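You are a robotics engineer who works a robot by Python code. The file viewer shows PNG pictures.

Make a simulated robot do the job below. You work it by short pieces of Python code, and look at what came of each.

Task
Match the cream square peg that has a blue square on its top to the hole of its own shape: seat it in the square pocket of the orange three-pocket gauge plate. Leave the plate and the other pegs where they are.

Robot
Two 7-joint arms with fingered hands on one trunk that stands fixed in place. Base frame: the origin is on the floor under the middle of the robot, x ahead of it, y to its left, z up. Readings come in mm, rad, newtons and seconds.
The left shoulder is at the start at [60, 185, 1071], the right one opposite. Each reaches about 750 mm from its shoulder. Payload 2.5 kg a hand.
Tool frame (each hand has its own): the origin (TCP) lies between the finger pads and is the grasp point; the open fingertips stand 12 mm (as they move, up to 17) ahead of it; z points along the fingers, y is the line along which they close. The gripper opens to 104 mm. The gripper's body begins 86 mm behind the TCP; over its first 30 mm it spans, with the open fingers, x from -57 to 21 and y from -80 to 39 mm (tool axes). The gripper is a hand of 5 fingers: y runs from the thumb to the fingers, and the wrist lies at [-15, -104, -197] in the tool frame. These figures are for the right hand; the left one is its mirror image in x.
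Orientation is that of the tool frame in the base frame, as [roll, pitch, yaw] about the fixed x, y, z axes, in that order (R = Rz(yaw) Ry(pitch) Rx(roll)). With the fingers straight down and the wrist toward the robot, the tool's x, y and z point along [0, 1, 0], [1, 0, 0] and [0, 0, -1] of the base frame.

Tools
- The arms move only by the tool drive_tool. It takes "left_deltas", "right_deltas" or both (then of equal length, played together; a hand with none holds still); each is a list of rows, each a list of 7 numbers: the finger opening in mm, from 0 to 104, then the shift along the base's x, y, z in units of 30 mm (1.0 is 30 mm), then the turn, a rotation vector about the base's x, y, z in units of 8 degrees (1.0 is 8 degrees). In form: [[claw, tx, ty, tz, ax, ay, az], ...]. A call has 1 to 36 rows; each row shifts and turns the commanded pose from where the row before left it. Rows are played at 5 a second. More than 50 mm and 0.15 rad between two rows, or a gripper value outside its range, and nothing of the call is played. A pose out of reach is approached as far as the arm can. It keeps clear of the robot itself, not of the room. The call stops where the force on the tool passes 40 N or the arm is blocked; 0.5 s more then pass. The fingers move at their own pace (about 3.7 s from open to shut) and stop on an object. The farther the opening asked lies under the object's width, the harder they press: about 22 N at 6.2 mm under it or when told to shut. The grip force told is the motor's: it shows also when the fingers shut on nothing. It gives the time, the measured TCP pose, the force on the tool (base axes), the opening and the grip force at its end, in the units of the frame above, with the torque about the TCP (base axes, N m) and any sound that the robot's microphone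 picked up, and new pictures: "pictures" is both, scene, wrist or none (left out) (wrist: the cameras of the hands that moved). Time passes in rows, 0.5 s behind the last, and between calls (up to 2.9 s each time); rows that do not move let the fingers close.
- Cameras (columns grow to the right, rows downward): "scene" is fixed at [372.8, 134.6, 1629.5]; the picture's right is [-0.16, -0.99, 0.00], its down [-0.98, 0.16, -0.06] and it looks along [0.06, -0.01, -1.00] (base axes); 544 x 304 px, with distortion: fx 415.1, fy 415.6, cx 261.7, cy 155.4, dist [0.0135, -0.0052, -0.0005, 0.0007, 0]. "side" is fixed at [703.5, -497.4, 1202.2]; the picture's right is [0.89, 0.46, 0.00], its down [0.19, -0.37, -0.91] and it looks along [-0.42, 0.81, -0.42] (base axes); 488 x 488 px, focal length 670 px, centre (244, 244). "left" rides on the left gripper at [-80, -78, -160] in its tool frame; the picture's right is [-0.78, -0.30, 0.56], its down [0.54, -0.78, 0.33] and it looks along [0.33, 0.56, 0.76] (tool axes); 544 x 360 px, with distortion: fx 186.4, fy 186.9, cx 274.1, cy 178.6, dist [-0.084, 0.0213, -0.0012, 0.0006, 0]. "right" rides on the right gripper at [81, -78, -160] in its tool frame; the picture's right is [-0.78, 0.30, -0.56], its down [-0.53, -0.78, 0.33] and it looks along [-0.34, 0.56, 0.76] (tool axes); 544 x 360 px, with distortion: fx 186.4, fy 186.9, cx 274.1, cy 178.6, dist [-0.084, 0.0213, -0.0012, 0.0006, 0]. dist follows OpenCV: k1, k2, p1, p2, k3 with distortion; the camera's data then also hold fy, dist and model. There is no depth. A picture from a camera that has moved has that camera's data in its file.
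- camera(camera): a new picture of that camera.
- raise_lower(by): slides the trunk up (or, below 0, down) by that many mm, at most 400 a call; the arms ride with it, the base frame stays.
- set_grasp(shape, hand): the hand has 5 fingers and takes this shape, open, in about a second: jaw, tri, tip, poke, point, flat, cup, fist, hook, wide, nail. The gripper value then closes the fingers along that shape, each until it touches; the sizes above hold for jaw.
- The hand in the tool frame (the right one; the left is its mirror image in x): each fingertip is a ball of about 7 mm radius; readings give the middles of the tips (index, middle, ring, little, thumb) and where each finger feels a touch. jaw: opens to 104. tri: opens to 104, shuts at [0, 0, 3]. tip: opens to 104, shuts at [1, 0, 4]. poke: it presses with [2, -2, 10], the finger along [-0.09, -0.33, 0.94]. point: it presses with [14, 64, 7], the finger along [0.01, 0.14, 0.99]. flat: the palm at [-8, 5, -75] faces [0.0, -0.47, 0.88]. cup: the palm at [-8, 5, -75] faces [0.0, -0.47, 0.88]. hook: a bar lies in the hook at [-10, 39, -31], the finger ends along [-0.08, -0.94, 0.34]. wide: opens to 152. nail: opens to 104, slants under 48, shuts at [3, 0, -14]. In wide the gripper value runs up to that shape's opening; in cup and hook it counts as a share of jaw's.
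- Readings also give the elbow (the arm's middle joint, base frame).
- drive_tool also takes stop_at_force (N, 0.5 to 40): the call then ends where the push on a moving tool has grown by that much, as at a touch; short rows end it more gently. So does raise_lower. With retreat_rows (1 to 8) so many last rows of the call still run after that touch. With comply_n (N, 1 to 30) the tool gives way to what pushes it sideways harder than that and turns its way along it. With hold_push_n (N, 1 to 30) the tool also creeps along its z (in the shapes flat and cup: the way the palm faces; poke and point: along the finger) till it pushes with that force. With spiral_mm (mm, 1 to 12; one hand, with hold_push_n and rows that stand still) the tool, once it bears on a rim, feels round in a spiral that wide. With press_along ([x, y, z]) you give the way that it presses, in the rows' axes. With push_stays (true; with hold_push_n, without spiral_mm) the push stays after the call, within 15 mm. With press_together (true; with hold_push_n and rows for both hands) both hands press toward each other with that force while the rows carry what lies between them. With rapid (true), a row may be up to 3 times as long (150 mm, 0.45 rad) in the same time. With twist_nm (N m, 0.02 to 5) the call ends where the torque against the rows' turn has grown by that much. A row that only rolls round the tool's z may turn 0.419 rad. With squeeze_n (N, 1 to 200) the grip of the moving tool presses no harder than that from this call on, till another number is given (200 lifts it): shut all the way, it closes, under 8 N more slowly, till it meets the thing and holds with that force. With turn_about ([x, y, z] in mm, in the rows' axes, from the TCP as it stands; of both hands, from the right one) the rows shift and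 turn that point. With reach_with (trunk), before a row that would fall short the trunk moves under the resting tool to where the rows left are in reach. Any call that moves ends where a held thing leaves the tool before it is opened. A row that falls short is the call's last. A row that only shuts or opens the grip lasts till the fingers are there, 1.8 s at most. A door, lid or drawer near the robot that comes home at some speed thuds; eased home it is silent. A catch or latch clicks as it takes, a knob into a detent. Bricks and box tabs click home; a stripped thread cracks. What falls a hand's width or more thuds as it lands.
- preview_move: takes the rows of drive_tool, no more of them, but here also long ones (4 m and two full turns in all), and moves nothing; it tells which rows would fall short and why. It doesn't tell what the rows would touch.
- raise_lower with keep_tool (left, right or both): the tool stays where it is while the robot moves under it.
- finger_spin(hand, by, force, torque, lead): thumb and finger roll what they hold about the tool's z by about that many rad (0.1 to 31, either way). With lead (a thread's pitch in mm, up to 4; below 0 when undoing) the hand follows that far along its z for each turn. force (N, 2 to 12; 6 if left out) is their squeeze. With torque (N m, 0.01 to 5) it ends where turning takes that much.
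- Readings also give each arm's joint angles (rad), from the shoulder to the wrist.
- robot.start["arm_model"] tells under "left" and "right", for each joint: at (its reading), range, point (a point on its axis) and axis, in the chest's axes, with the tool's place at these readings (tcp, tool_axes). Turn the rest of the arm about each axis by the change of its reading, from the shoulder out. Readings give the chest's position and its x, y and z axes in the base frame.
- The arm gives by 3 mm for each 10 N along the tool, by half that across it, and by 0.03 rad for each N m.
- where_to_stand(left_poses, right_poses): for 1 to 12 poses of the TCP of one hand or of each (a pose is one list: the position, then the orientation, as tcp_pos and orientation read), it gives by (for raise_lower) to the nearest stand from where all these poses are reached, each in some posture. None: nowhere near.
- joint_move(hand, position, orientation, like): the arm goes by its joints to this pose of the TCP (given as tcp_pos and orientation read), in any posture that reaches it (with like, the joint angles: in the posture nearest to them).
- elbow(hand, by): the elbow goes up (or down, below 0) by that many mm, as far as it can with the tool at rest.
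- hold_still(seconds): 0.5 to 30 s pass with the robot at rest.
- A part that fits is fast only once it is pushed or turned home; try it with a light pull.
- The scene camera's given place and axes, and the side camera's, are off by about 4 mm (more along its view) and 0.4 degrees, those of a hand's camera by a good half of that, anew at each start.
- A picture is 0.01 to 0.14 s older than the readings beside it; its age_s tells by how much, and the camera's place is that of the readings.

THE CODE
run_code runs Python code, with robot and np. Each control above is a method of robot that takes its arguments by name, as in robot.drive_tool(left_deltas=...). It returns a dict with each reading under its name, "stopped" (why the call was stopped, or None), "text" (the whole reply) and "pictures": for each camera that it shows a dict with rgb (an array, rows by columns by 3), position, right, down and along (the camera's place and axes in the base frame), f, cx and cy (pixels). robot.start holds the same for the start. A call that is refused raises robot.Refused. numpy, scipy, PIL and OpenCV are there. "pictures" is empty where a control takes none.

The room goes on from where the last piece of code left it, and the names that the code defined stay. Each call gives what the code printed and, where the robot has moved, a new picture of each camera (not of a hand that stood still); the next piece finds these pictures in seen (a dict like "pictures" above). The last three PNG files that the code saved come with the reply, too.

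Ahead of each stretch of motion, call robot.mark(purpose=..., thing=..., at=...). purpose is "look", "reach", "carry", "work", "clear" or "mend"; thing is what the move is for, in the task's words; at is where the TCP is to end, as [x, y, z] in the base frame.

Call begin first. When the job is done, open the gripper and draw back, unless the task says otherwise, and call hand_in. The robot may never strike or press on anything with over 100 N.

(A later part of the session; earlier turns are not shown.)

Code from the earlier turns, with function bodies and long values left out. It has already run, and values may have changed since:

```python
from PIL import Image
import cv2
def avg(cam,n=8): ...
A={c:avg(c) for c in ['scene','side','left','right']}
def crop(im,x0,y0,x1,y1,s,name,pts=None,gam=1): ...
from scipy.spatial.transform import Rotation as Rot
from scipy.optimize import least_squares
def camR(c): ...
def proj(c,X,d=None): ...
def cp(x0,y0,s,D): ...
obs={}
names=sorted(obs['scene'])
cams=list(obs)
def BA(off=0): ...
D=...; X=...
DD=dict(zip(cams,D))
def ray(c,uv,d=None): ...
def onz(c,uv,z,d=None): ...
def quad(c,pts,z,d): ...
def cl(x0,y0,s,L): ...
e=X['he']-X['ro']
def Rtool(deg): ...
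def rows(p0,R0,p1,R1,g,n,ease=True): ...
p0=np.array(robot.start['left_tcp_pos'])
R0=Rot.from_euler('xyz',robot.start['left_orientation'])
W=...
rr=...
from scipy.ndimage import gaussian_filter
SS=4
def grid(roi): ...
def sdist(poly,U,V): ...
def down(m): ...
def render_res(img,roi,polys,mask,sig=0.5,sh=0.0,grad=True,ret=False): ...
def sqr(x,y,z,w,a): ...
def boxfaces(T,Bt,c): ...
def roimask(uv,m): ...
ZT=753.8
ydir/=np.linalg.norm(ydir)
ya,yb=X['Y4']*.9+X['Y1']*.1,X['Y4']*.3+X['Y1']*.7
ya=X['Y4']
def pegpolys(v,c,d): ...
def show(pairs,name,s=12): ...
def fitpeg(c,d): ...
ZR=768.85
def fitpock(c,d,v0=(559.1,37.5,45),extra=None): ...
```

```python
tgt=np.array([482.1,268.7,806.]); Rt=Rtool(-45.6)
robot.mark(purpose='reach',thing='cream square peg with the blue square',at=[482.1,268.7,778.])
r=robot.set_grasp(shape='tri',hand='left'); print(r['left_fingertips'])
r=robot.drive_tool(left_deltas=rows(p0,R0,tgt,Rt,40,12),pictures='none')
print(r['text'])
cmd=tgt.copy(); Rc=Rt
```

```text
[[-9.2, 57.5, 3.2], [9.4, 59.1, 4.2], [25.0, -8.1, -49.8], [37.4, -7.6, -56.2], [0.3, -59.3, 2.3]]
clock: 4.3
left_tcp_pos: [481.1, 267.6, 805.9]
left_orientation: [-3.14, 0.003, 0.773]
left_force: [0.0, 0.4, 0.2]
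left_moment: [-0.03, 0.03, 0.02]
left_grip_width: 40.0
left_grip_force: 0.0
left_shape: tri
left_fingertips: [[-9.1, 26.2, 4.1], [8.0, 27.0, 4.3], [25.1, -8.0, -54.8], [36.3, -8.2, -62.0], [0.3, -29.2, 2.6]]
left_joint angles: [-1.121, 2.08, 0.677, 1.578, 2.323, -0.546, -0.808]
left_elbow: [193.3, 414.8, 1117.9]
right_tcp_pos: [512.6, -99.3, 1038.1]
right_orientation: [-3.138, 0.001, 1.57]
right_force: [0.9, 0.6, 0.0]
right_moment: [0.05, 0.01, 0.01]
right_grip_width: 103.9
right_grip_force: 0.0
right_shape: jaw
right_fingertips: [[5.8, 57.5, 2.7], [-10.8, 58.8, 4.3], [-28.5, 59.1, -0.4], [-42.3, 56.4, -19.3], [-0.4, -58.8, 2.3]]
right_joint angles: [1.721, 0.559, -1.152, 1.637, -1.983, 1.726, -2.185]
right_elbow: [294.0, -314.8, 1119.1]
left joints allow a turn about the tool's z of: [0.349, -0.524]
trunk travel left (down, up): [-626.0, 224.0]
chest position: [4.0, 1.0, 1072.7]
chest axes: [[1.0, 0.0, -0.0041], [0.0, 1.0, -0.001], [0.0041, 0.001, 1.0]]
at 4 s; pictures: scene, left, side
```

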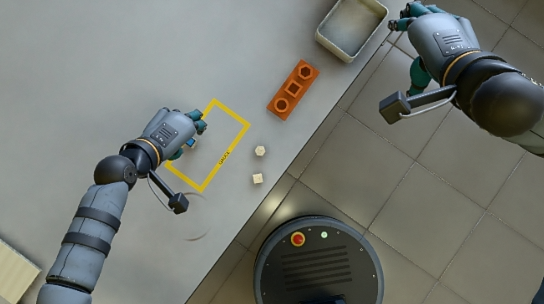

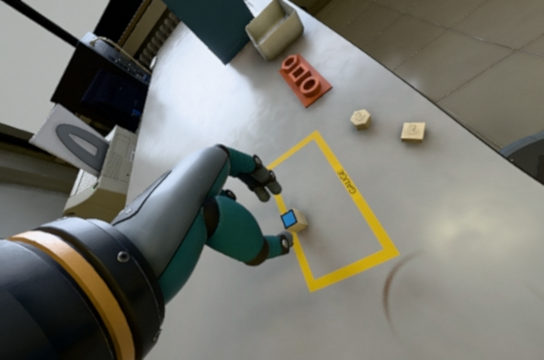

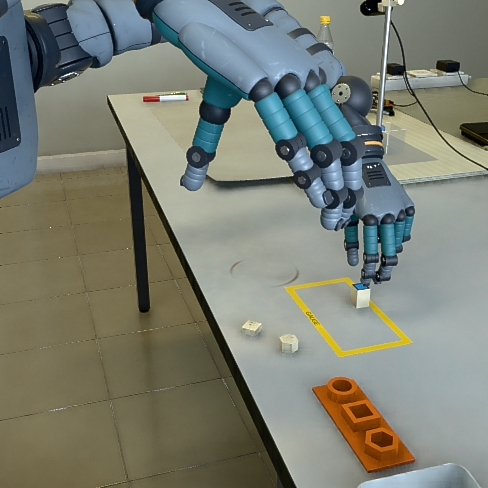

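```python
B={c:avg(c,5) for c in ['scene','side','left']}
def pose(r): return np.array(r['left_tcp_pos']),Rot.from_euler('xyz',r['left_orientation'])
def tips(r):
    p,R=pose(r); return p+R.apply(np.array(r['left_fingertips']))
def circ(c,X0,rad,d):
    v=X0-c['position']; v/=np.linalg.norm(v); a=np.cross(v,[0.1,0.2,1]); a/=np.linalg.norm(a); b=np.cross(v,a)
    t=np.linspace(0,2*np.pi,30)[:,None]; return proj(c,X0+rad*(np.cos(t)*a+np.sin(t)*b),d)
def loop(Q): return np.r_[Q,Q[:1]]
rB=r; T=tips(r); print(T)
for c,roi,s,nm in [('side',(330,235,410,315),12,'a.png'),('left',(240,155,330,265),10,'b.png'),('scene',(160,105,220,170),14,'c.png')]:
    L=[circ(B[c],T[i],7,DD[c]) for i in (0,1,4)]+[proj(B[c],loop(sqr(482.1,268.7,z,18.5,44.4)),DD[c]) for z in (ZT,780.7)]
    crop(B[c]['rgb'],*roi,s,nm,L,gam=.8)
```

```text
[[492.868 242.487 801.786]
 [505.666 253.855 801.533]
 [493.659 290.906 860.637]
 [501.56  298.877 867.804]
 [460.916 288.709 803.346]]
at 4 s; pictures: a.png, b.png, c.png
```

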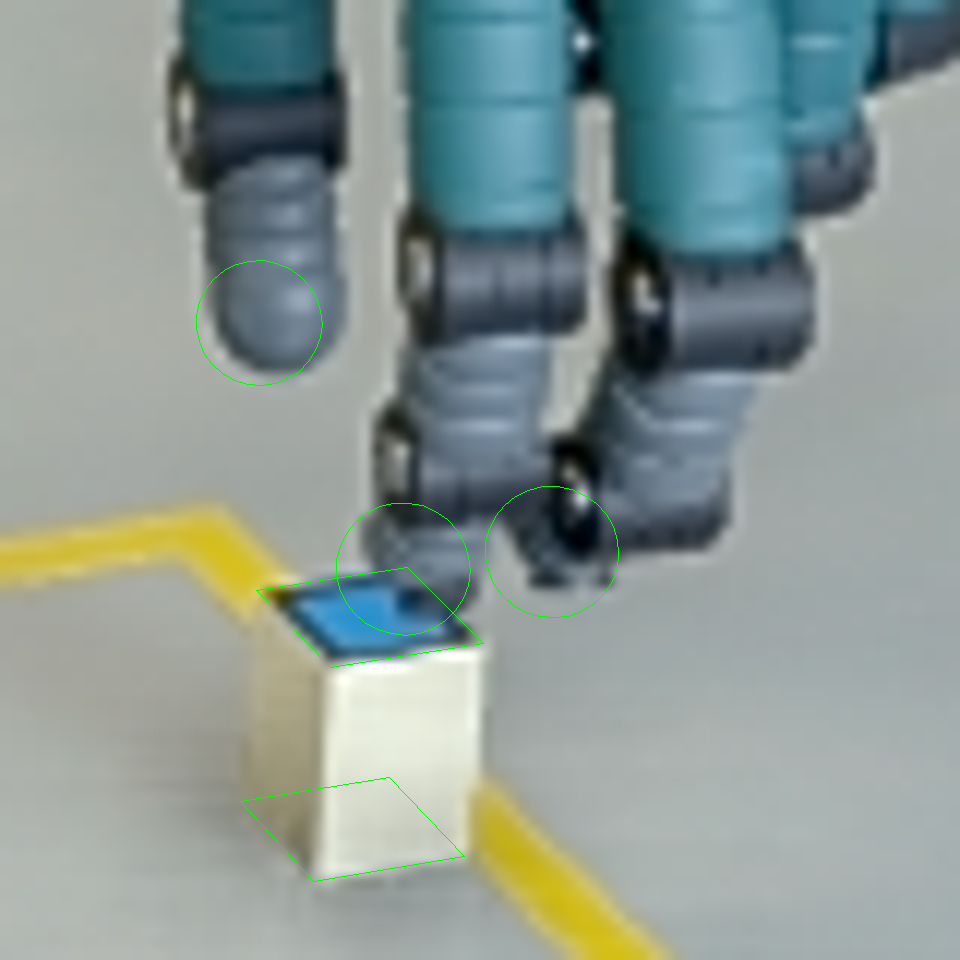

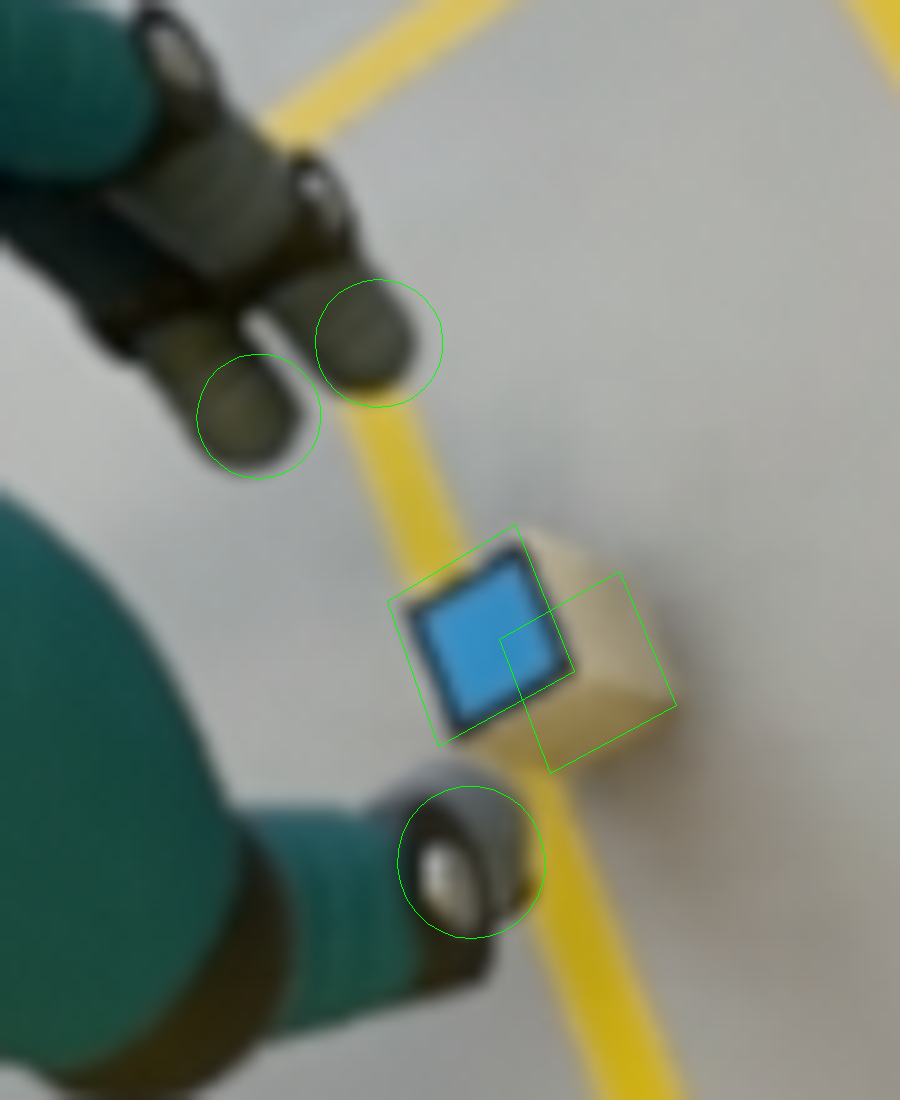

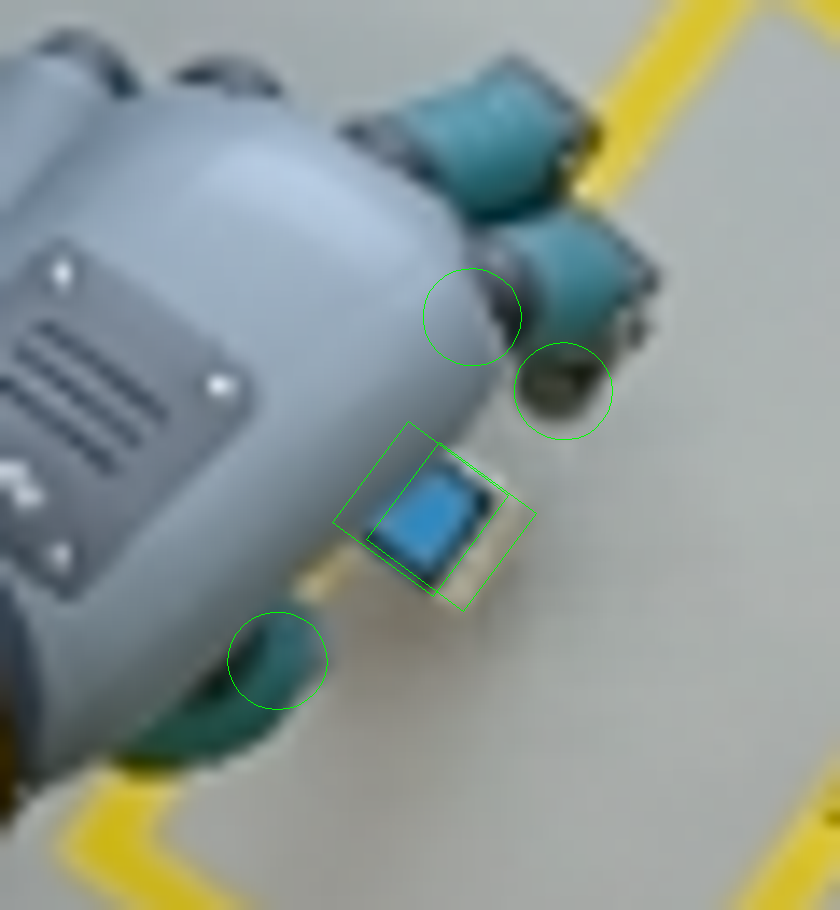

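```python
def go(dp,g,n,dR=None,ease=True,**k):
    global r
    rr=rows(np.zeros(3),Rot.identity(),dp,dR if dR is not None else Rot.identity(),g,n,ease)
    r=robot.drive_tool(left_deltas=rr,pictures='none',**k)
    print('\n'.join(l for l in r['text'].split('\n') if not l.startswith(('right','chest','trunk'))))
    return r
def overlay(B,r,peg=None):
    T=tips(r); p,R=pose(r)
    for c,h,s,nm in [('side',35,14,'a.png'),('left',40,12,'b.png'),('scene',22,20,'c.png')]:
        u=proj(B[c],p-[0,0,10],DD[c])[0].astype(int)
        L=[circ(B[c],T[i],6.5,DD[c]) for i in (0,1,4)]
        if peg is not None: L+=[proj(B[c],loop(q),DD[c]) for q in peg]
        crop(B[c]['rgb'],u[0]-h,u[1]-h,u[0]+h,u[1]+h,s,nm,L,gam=.8)
go([0.3,0.1,-28.2],30,5,stop_at_force=6)
C={c:avg(c,4) for c in ['scene','side','left']}; rC=r
overlay(C,r,[sqr(482.1,268.7,z,18.5,44.4) for z in (ZT,780.7)])
```

```text
clock: 5.9
left_tcp_pos: [480.7, 268.8, 778.1]
left_orientation: [-3.14, 0.003, 0.773]
left_force: [0.2, -0.8, -0.3]
left_moment: [0.02, 0.0, -0.01]
left_grip_width: 28.4
left_grip_force: 0.1
left_shape: tri
left_fingertips: [[-8.4, 22.0, 4.0], [9.3, 22.2, 4.1], [25.5, -6.9, -55.3], [37.0, -8.2, -62.0], [0.2, -23.1, 3.1]]
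left_joint angles: [-1.154, 2.15, 0.571, 1.541, 2.539, -0.447, -0.997]
left_elbow: [209.8, 407.0, 1119.6]
left joints allow a turn about the tool's z of: [0.175, -0.524]
at 6 s; pictures: scene, left, side, a.png, b.png, c.png
```

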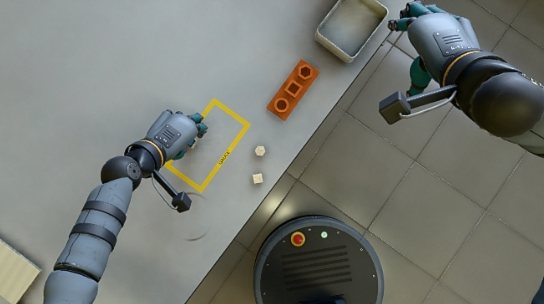

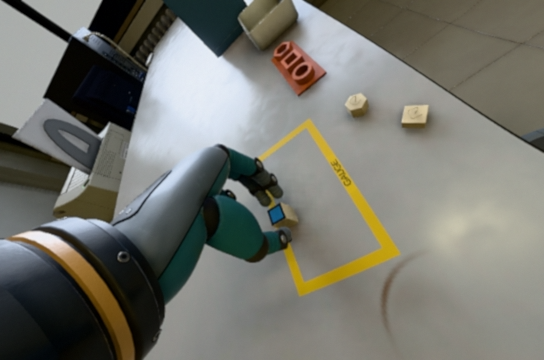

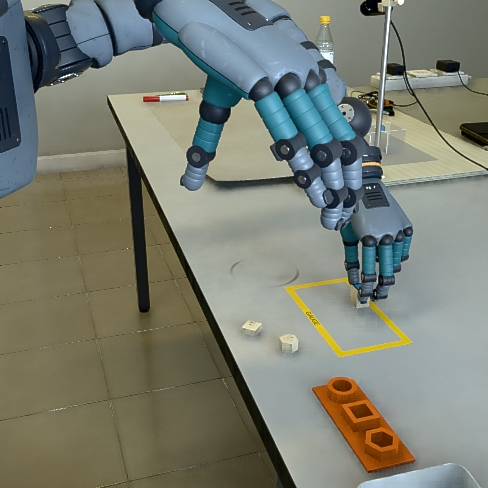

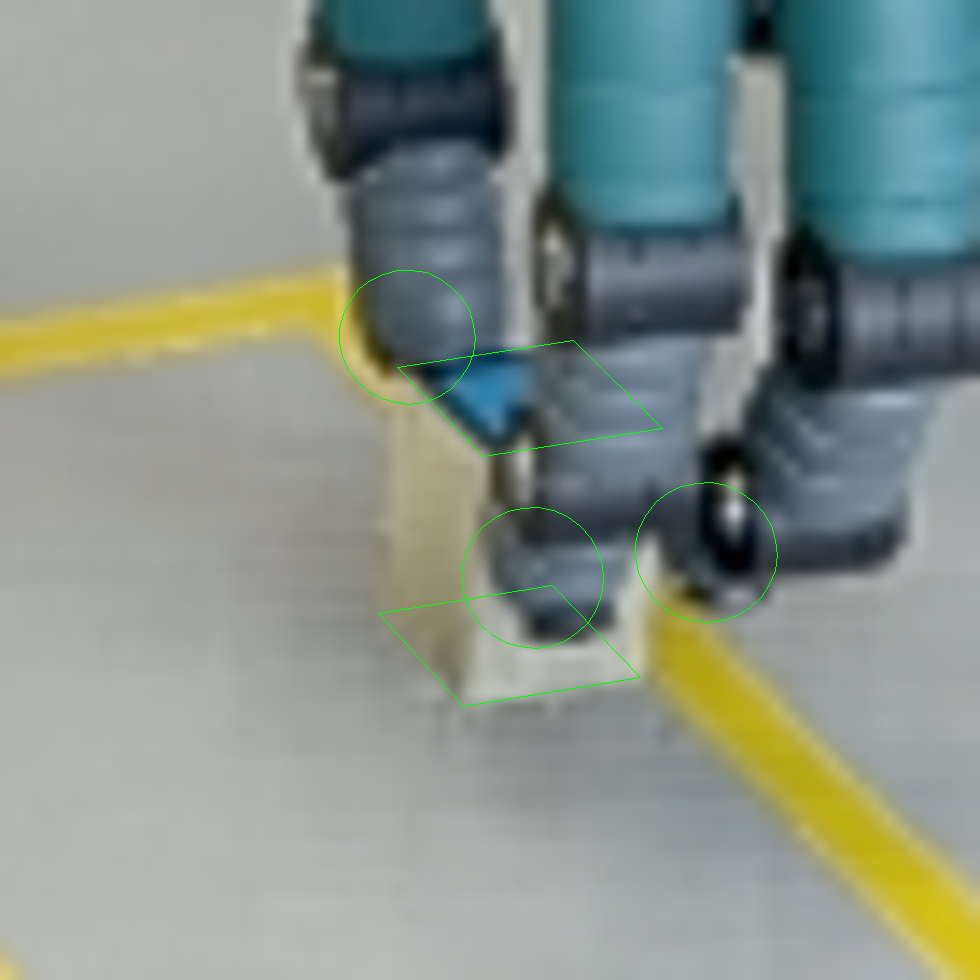

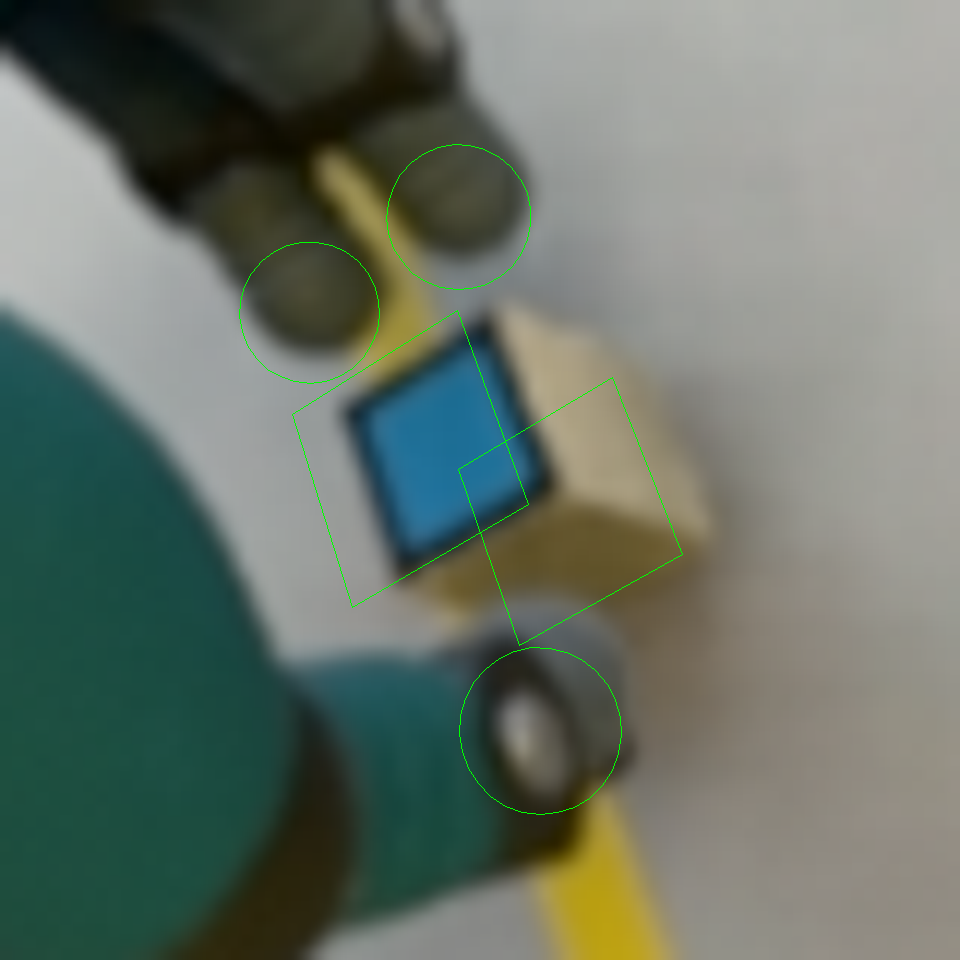

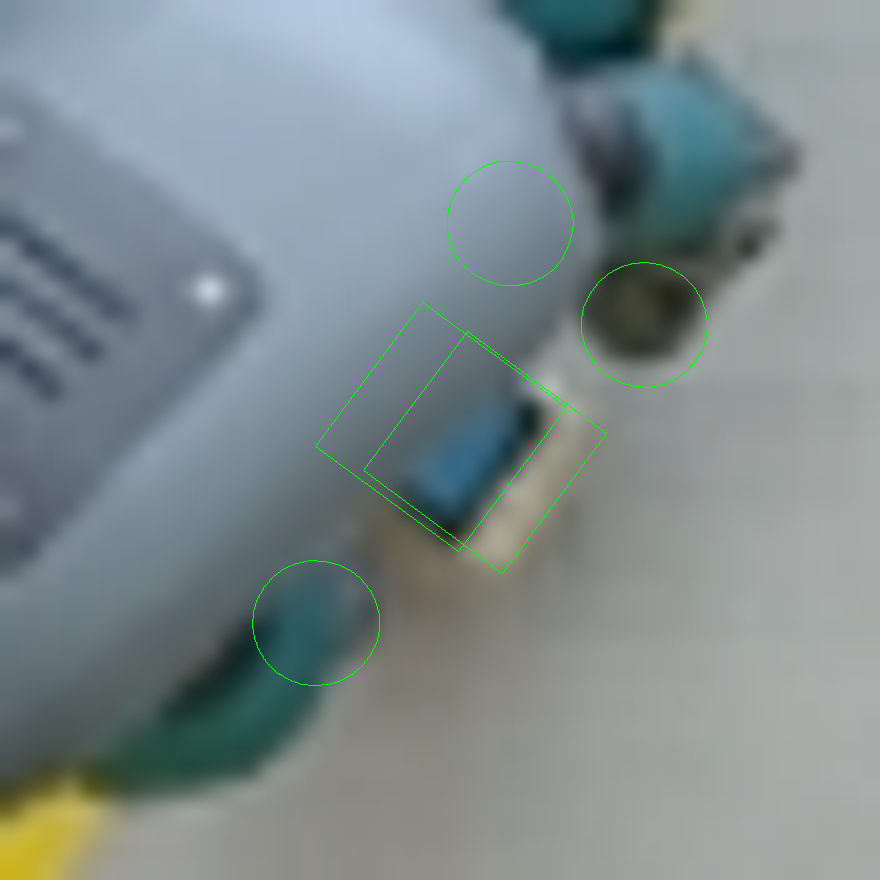

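```python
from scipy.ndimage import map_coordinates
Yc=np.array([X[k] for k in ('Y1','Y2','Y3','Y4')]); 
def yrect(y):  # cx,cy,z,ang,L,W centre-line rectangle
    a=np.radians(y[3]); e1=np.array([np.cos(a),np.sin(a),0]); e2=np.array([-np.sin(a),np.cos(a),0]); c=np.array(y[:3])
    return np.array([c+e1*y[4]/2+e2*y[5]/2,c+e1*y[4]/2-e2*y[5]/2,c-e1*y[4]/2-e2*y[5]/2,c-e1*y[4]/2+e2*y[5]/2])
y0=np.r_[Yc.mean(0),-45.2,180.2-9.5,98.9-9.5]
def ypts(c,d):
    im=c['rgb']; Yl=(im[...,0]+im[...,1])/2-im[...,2]; Q=yrect(y0); out=[]
    for i in range(4):
        a,b=Q[i],Q[(i+1)%4]; L=np.linalg.norm(b-a); e=(b-a)/L; n=np.array([-e[1],e[0],0])
        for t in np.arange(14,L-13,5):
            s=np.linspace(-12,12,97); uv=proj(c,a+e*t+s[:,None]*n,d)
            if uv.min()<1 or uv[:,0].max()>im.shape[1]-2 or uv[:,1].max()>im.shape[0]-2: continue
            pr=map_coordinates(Yl,uv[:,::-1].T,order=1); g=map_coordinates(im[...,1],uv[:,::-1].T,order=1)
            if pr.max()<70 or abs(pr[0]-pr[-1])>10 or max(pr[0],pr[-1])>25 or g.min()<115: continue
            w=np.clip((pr-(pr[0]+pr[-1])/2)/(pr.max()-(pr[0]+pr[-1])/2)-.15,0,.7)/.7
            if not 7.5<w.sum()*.25<12.5: continue
            out.append((i,proj(c,a+e*t+n*(w@s/w.sum()),d)[0]))
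    return out
def rays(c,uv):
    K=np.array([[c['f'],0,c['cx']],[0,c.get('fy',c['f']),c['cy']],[0,0,1]])
    xy=cv2.undistortPointsIter(np.array(uv,float).reshape(-1,1,2),K,np.array(c.get('dist',np.zeros(5))),None,None,(3,100,1e-9)).reshape(-1,2)
    return np.c_[xy,np.ones(len(xy))]
def campose(c,d):
    R=camR(c); return np.array(c['position'])+R@d[:3],R@Rot.from_rotvec(d[3:6]).as_matrix()
def yres(c,d,idx,rs,Q):
    p,R=campose(c,d); N=np.cross(Q-p,np.roll(Q,-1,0)-p)@R; N/=np.linalg.norm(N[:,:2],axis=1)[:,None]
    return (N[idx]*rs).sum(1)*c['f']
def bluectr(c,u,h=12):
    u=np.round(u).astype(int); im=c['rgb'][u[1]-h:u[1]+h+1,u[0]-h:u[0]+h+1]; b=im[...,2]-im[...,0]
    w=np.clip(b/b.max()-.25,0,.5); yy,xx=np.mgrid[-h:h+1,-h:h+1]; return u+np.array([(w*xx).sum(),(w*yy).sum()])/w.sum()
def pockctr(c,d,k):
    x=X[k].copy()
    for it in range(4):
        g=np.mgrid[-12:12.1:.5,-12:12.1:.5].reshape(2,-1).T
        if k!='sq': g=g[np.linalg.norm(g,axis=1)<12.1]*1.05
        g=g@np.array([[1,1],[-1,1]])/2**.5
        uv=proj(c,x+np.c_[g,np.zeros(len(g))],d); v=map_coordinates(c['rgb'][...,0],uv[:,::-1].T,order=1)
        lo,hi=np.percentile(v,[20,90]); w=np.clip((hi-v)/(hi-lo)-.2,0,.45)
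        x[:2]+=w@g/w.sum()
    return proj(c,x,d)[0]
views=[]
def addview(name,c,kind,pts,d0):
    yp=ypts(c,d0); views.append(dict(name=name,c=c,kind=kind,pts=pts,idx=np.array([a for a,b in yp],int),rs=rays(c,[b for a,b in yp]) if yp else np.zeros((0,3)))); print(name,np.bincount(views[-1]['idx'],minlength=4))
for c in cams: addview('A'+c,A[c],c,dict(obs[c]),DD[c])
for nm,S in (('B',B),('C',C)):
    c=S['left']; pts={k:pockctr(c,DD['left'],k) for k in ('sq','ro','he')}; pts['peg']=bluectr(c,proj(c,X['peg'],DD['left'])[0])
    print({k:pts[k]-proj(c,X[k],DD['left'])[0] for k in pts})
    addview(nm+'left',c,'left',pts,DD['left'])
crop(C['left']['rgb'],260,30,440,140,6,'a.png',[[u] for u in views[-1]['pts'].values()]+[proj(C['left'],X[k],DD['left']) for k in ('hx','sq2','rf','rn','hn')])
crop(B['left']['rgb'],260,40,440,150,6,'b.png',[[u] for u in views[-2]['pts'].values()]+[proj(B['left'],X[k],DD['left']) for k in ('hx','sq2','rf','rn','hn')])
p,R=pose(rC)
for c,h in [('side',35),('left',40),('scene',22)]: print(c,proj(C[c],p-[0,0,10],DD[c])[0].astype(int)-h)
```

```text
Ascene [13 28 13 23]
Aside [13 29 13 16]
Aleft [13 29 13 22]
Aright [13 15  0 14]
{'sq': array([0.269, 0.613]), 'ro': array([0.176, 0.489]), 'he': array([0.403, 0.261]), 'peg': array([1.221, 0.696])}
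Bleft [13 29 13 11]
{'sq': array([ 1.832, -0.562]), 'ro': array([ 1.892, -0.633]), 'he': array([ 1.86 , -0.765]), 'peg': array([ 3.498, -0.563])}
Cleft [13 29 13  4]
side [323 258]
left [239 177]
scene [168 120]
at 6 s; pictures: a.png, b.png
```

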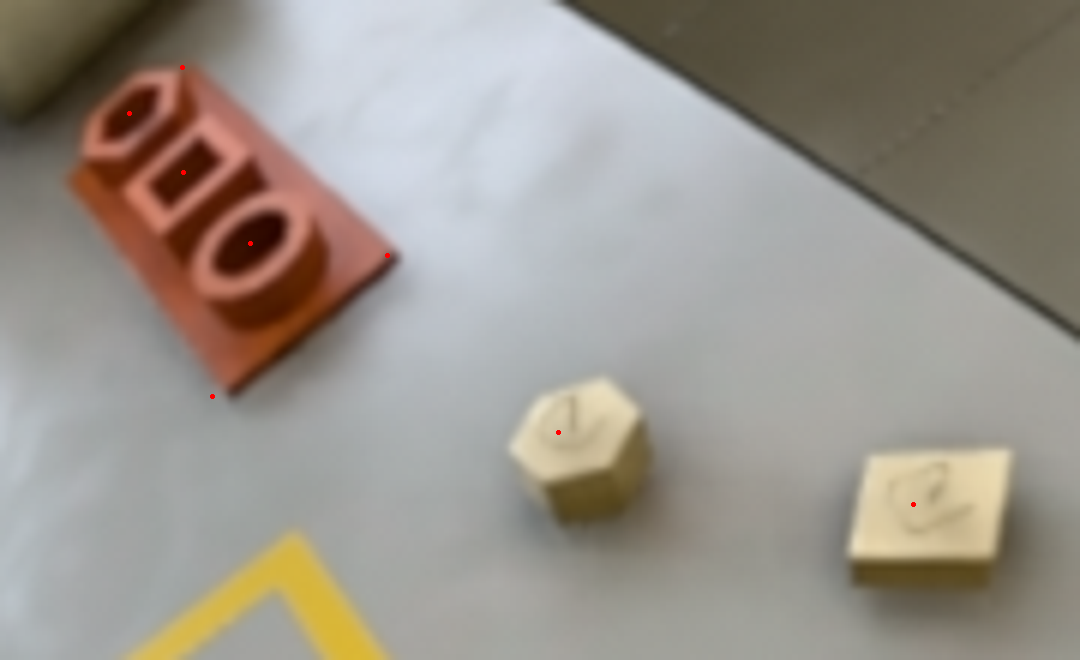

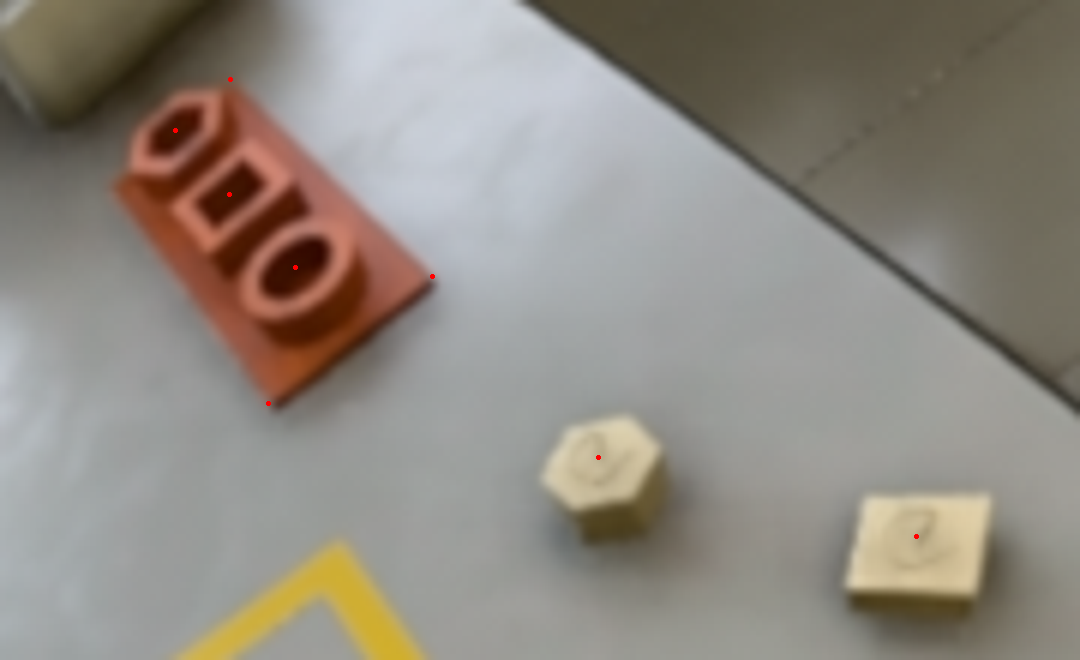

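```python
for rr_,c in ((robot.start,A['left']),(rB,B['left']),(rC,C['left'])):
    p,R=pose(rr_); print(R.inv().apply(c['position']-p),R.inv().apply(c['right']),R.inv().apply(c['along']))
q=robot.camera(camera='left'); print(q['text'])
views[-1]['pts'].update(cp(260,30,6,dict(hx=(577,430),sq2=(932,503))))
views[-2]['pts'].update(cp(260,40,6,dict(hx=(602,462),sq2=(919,544))))
def BA2(views):
    lv=[i for i,v in enumerate(views) if v['kind']=='left']; nn=len(names)
    def unpack(v):
        D=dict(zip(cams,v[:24].reshape(4,6))); Xs=dict(zip(names,v[24:24+3*nn].reshape(-1,3))); y=v[24+3*nn:30+3*nn]; E=dict(zip(lv,v[30+3*nn:].reshape(-1,6)))
        return D,Xs,y,E
    def res(v):
        D,Xs,y,E=unpack(v); Q=yrect(y); r=[]
        for i,w in enumerate(views):
            d=D[w['kind']]+E.get(i,0); ks=list(w['pts'])
            r.append(((proj(w['c'],[Xs[k] for k in ks],d)-np.array([w['pts'][k] for k in ks]))/.25).ravel())
            r.append(yres(w['c'],d,w['idx'],w['rs'],Q)/.35)
        for c in cams:
            s=1 if c in('scene','side') else .6
            r+=[D[c][:3]/(np.array([2.5,2.5,4])*s),D[c][3:]/(0.0045*s)]
        for e in E.values(): r+=[e[:3]/1.0,e[3:]/.003]
        for g in (['sq','ro','he'],['hf','hn','rn','rf']):
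            z=np.array([Xs[k][2] for k in g]); r.append((z-z.mean())/0.1)
        r.append(np.array([Xs[k][2]-y[2] for k in ['Y1','Y2','Y3','Y4']])/.1)
        return np.concatenate(r)
    v0=np.r_[np.zeros(24),np.ravel([X[k] for k in names]),y0,np.zeros(6*len(lv))]
    s=least_squares(res,v0,x_scale='jac'); print('cost',2*s.cost,len(s.fun)-len(v0))
    return unpack(s.x)
D2,X2,y2,E2=BA2(views)
for k in D2: print(k,D2[k])
for k in E2: print(views[k]['name'],E2[k][:3],E2[k][3:]*1000)
print(y2); 
for k in ('peg','sq','ro','he','rf'): print(k,X2[k])
def tri(L):
    M=np.zeros((3,3));b=np.zeros(3)
    for p,v in L:
        v=v/np.linalg.norm(v); Pm=np.eye(3)-np.outer(v,v); M+=Pm; b+=Pm@p
    x=np.linalg.solve(M,b); return x,[round(np.linalg.norm(np.cross(x-p,v/np.linalg.norm(v))),2) for p,v in L]
dC=D2['left']+E2[5]
x,e=tri([ray(C['left'],cl(239,177,12,[(462,195)])[0],dC),ray(C['scene'],cl(168,120,20,[(638,310)])[0],D2['scene']),ray(C['side'],cl(323,258,14,[(552,570)])[0],D2['side'])])
p,R=pose(rC)
print('index',x,e,tips(rC)[0],'rel peg',R.inv().apply(x-X2['peg']))
pc,Rc_=campose(C['left'],dC); pn,Rn=campose(C['left'],D2['left'])
ptrue=pc+Rc_@Rn.T@(p-pn); print('tcp',ptrue,R.inv().apply(ptrue-X2['peg']))
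```

```text
[ -81.191  -76.832 -158.997] [-0.777 -0.296  0.556] [0.333 0.556 0.761]
[ -80.021  -78.825 -160.235] [-0.777 -0.295  0.555] [0.333 0.556 0.762]
[ -82.05   -77.172 -159.832] [-0.777 -0.297  0.555] [0.332 0.557 0.762]
taken
cost 82.04429995645863 483
scene [ 0.105 -0.265 -6.204  0.003 -0.    -0.001]
side [-1.522 -1.862 -2.178 -0.002  0.002  0.003]
left [ 0.483 -0.38   3.146 -0.004  0.003 -0.   ]
right [-1.168  0.351 -0.785 -0.001 -0.001 -0.002]
Aleft [ 0.665 -0.131  0.66 ] [-1.802  1.293  0.114]
Bleft [ 0.507 -0.639 -0.094] [-0.696  2.084  0.444]
Cleft [-0.958  0.601 -0.02 ] [-2.63  -0.18  -0.622]
[470.85  237.19  750.967 -45.027 170.901  89.541]
peg [481.238 268.8   778.189]
sq [558.597  37.009 766.769]
ro [527.456  67.985 766.806]
he [589.559   5.96  766.805]
rf [529.953 100.544 754.106]
index [491.247 247.062 773.407] [np.float64(0.67), np.float64(0.52), np.float64(0.44)] [490.036 247.183 774.09 ] rel peg [-8.001 22.557  4.77 ]
tcp [481.191 270.158 778.36 ] [ 0.914 -1.006 -0.172]
at 6 s; pictures: none, as the robot has not moved
```

```python
def drive(rr,**k):
    global r
    r=robot.drive_tool(left_deltas=rr,pictures='none',**k)
    print('\n'.join(l for l in r['text'].split('\n') if not l.startswith(('right','chest','trunk'))))
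drive([[26,-0.2/30,-0.8/30,-1.8/30,0,0,0]]+[[0,0,0,0,0,0,0]]*3,squeeze_n=14)
G={c:avg(c,4) for c in ['scene','side','left']}; rG=r
DD=D2; X=X2; y0=y2; ZT=751.0; ZR=766.8
overlay(G,r,[sqr(481.3,268.7,z,18.5,44.4) for z in (ZT,778.1)])
```

```text
clock: 7.9
left_tcp_pos: [481.3, 267.2, 775.4]
left_orientation: [-3.14, 0.003, 0.771]
left_force: [0.8, 0.0, 0.7]
left_mean force: [-0.19, 0.0, 0.21]
left_moment: [-0.01, 0.01, -0.02]
left_grip_width: 14.6
left_grip_force: 14.2
left_shape: tri
left_fingertips: [[-8.1, 14.1, 4.1], [9.2, 14.4, 4.2], [25.0, -7.0, -63.2], [36.4, -7.8, -67.9], [-0.4, -15.0, 2.9]]
left_touch: [[-8.5, 8.8, 3.3], [8.6, 8.6, 4.0], -, -, [-0.1, -9.9, 2.9]]
left_joint angles: [-1.161, 2.152, 0.574, 1.541, 2.538, -0.442, -0.997]
left_elbow: [212.7, 404.4, 1117.7]
left joints allow a turn about the tool's z of: [0.175, -0.524]
at 8 s; pictures: scene, left, side, a.png, b.png, c.png
```

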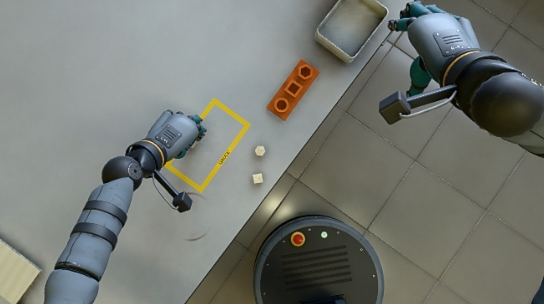

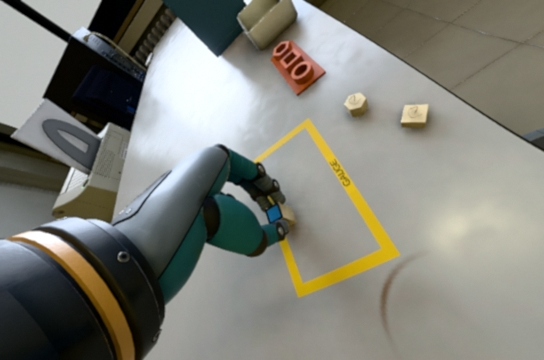

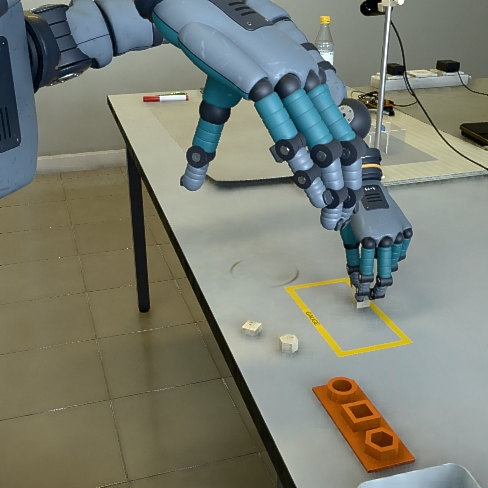

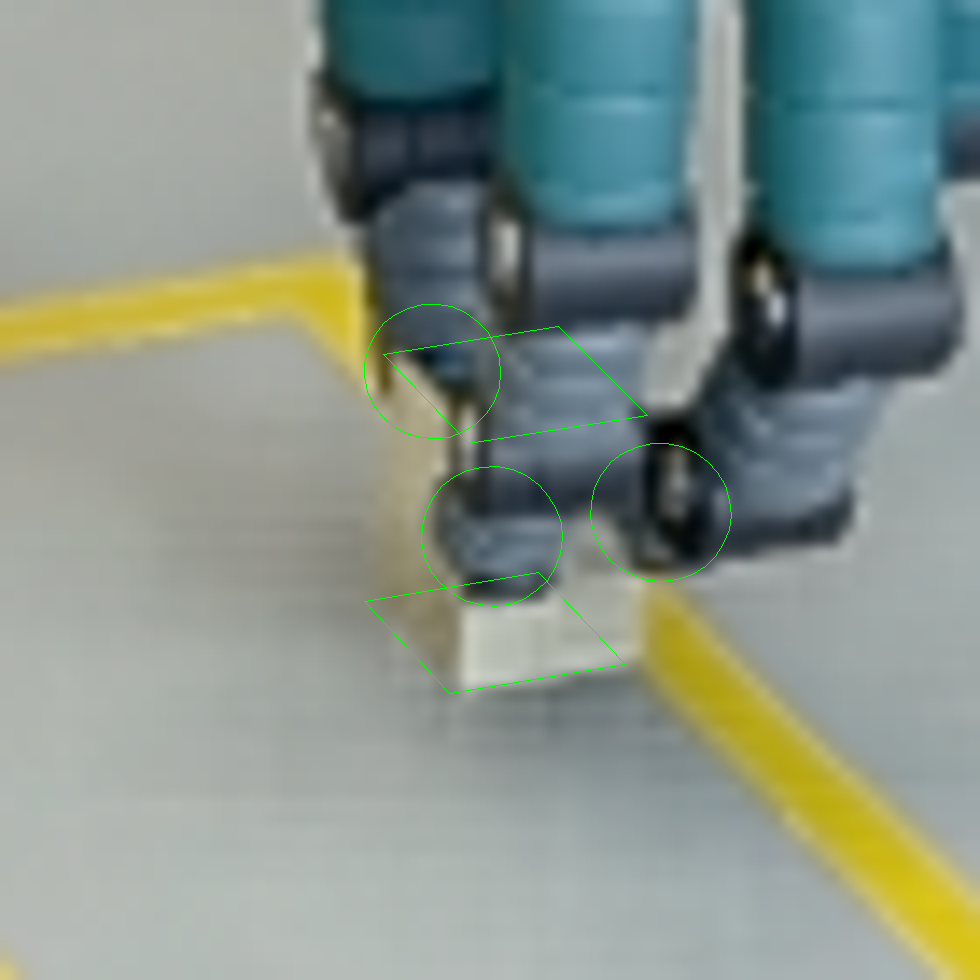

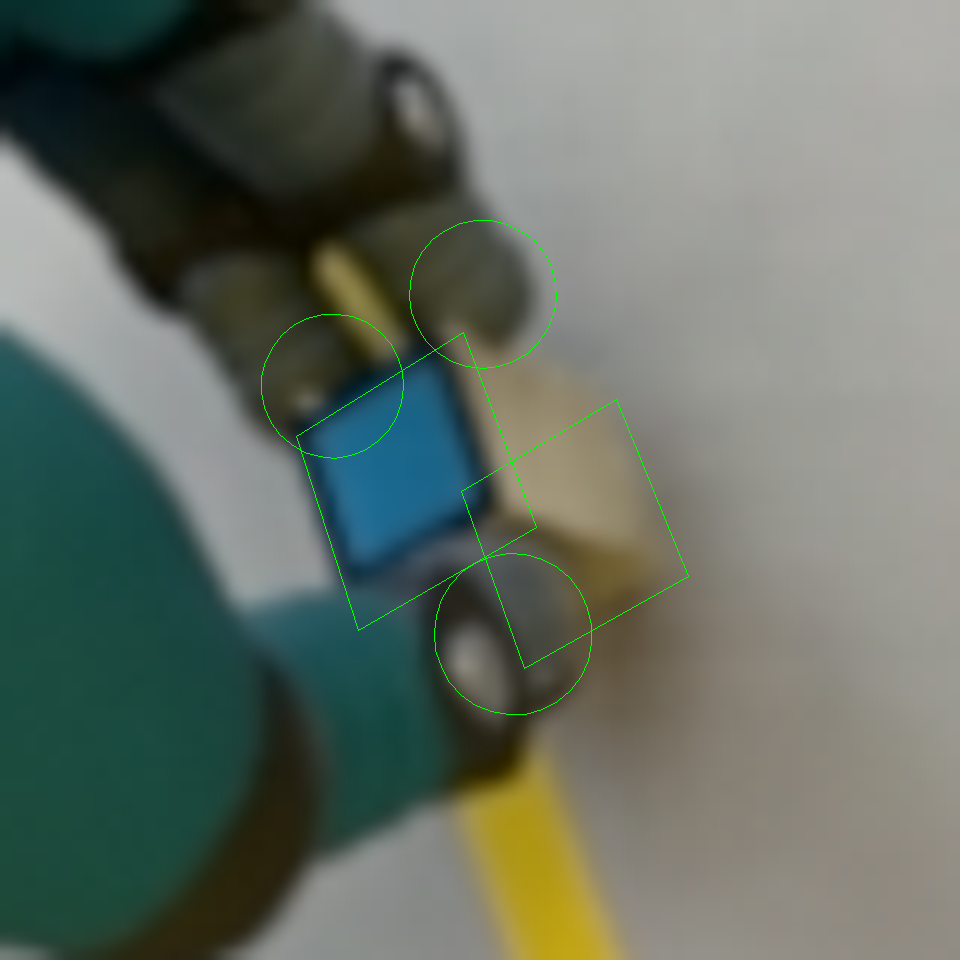

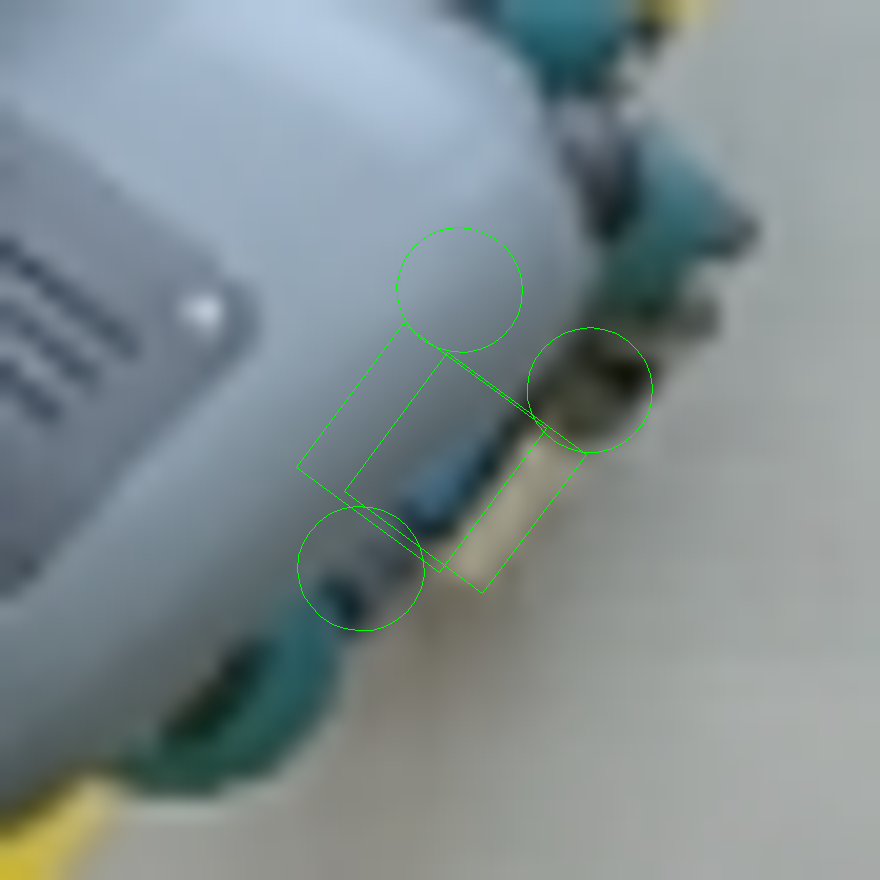

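```python
robot.mark(purpose='carry',thing='cream square peg with the blue square',at=[558.5,36.5,779.])
n=15; t=np.linspace(0,1,n+1)
sm=lambda x:(lambda y:3*y**2-2*y**3)(np.clip(x,0,1))
h=sm((t-.12)/.78); z=50*sm(t/.33)-28*sm((t-.66)/.34)
path=np.c_[76.4*h,-231.4*h,z]; yaw=0.5*h
rr=[[0]+list(d/30)+[0,0,a/8] for d,a in zip(np.diff(path,axis=0),np.diff(yaw))]
drive(rr)
H={c:avg(c,6) for c in ['scene','side','left']}; rH=r
overlay(H,r,[sqr(558.7,37.0,ZR,19,44.8)])
```

```text
clock: 10.5
left_tcp_pos: [529.7, 112.9, 828.1]
left_orientation: [3.139, 0.0, 0.779]
left_force: [-0.4, 0.6, -0.3]
left_moment: [0.0, 0.0, 0.03]
left_grip_width: 7.1
left_grip_force: 0.1
left_shape: tri
left_fingertips: [[-8.8, 7.9, 3.6], [8.6, 6.4, 1.8], [25.2, -6.2, -61.7], [36.2, -7.0, -66.9], [0.4, -3.5, 0.3]]
left_joint angles: [-1.143, 2.557, 0.721, 1.543, 2.187, -0.377, -0.258]
left_elbow: [276.9, 323.1, 1154.4]
left hand out of reach, approached as far as the arm can: row 9 (row 9: joint 1, 2 at its end (1 is at the shoulder); short by 4.0 mm and 0.0 rad)
left joints allow a turn about the tool's z of: [0.0, 0.0]
stopped in row 10 (left hand): the held thing left the tool; the commanded pose is now the measured one
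at 11 s; pictures: scene, left, side, a.png, b.png, c.png
```

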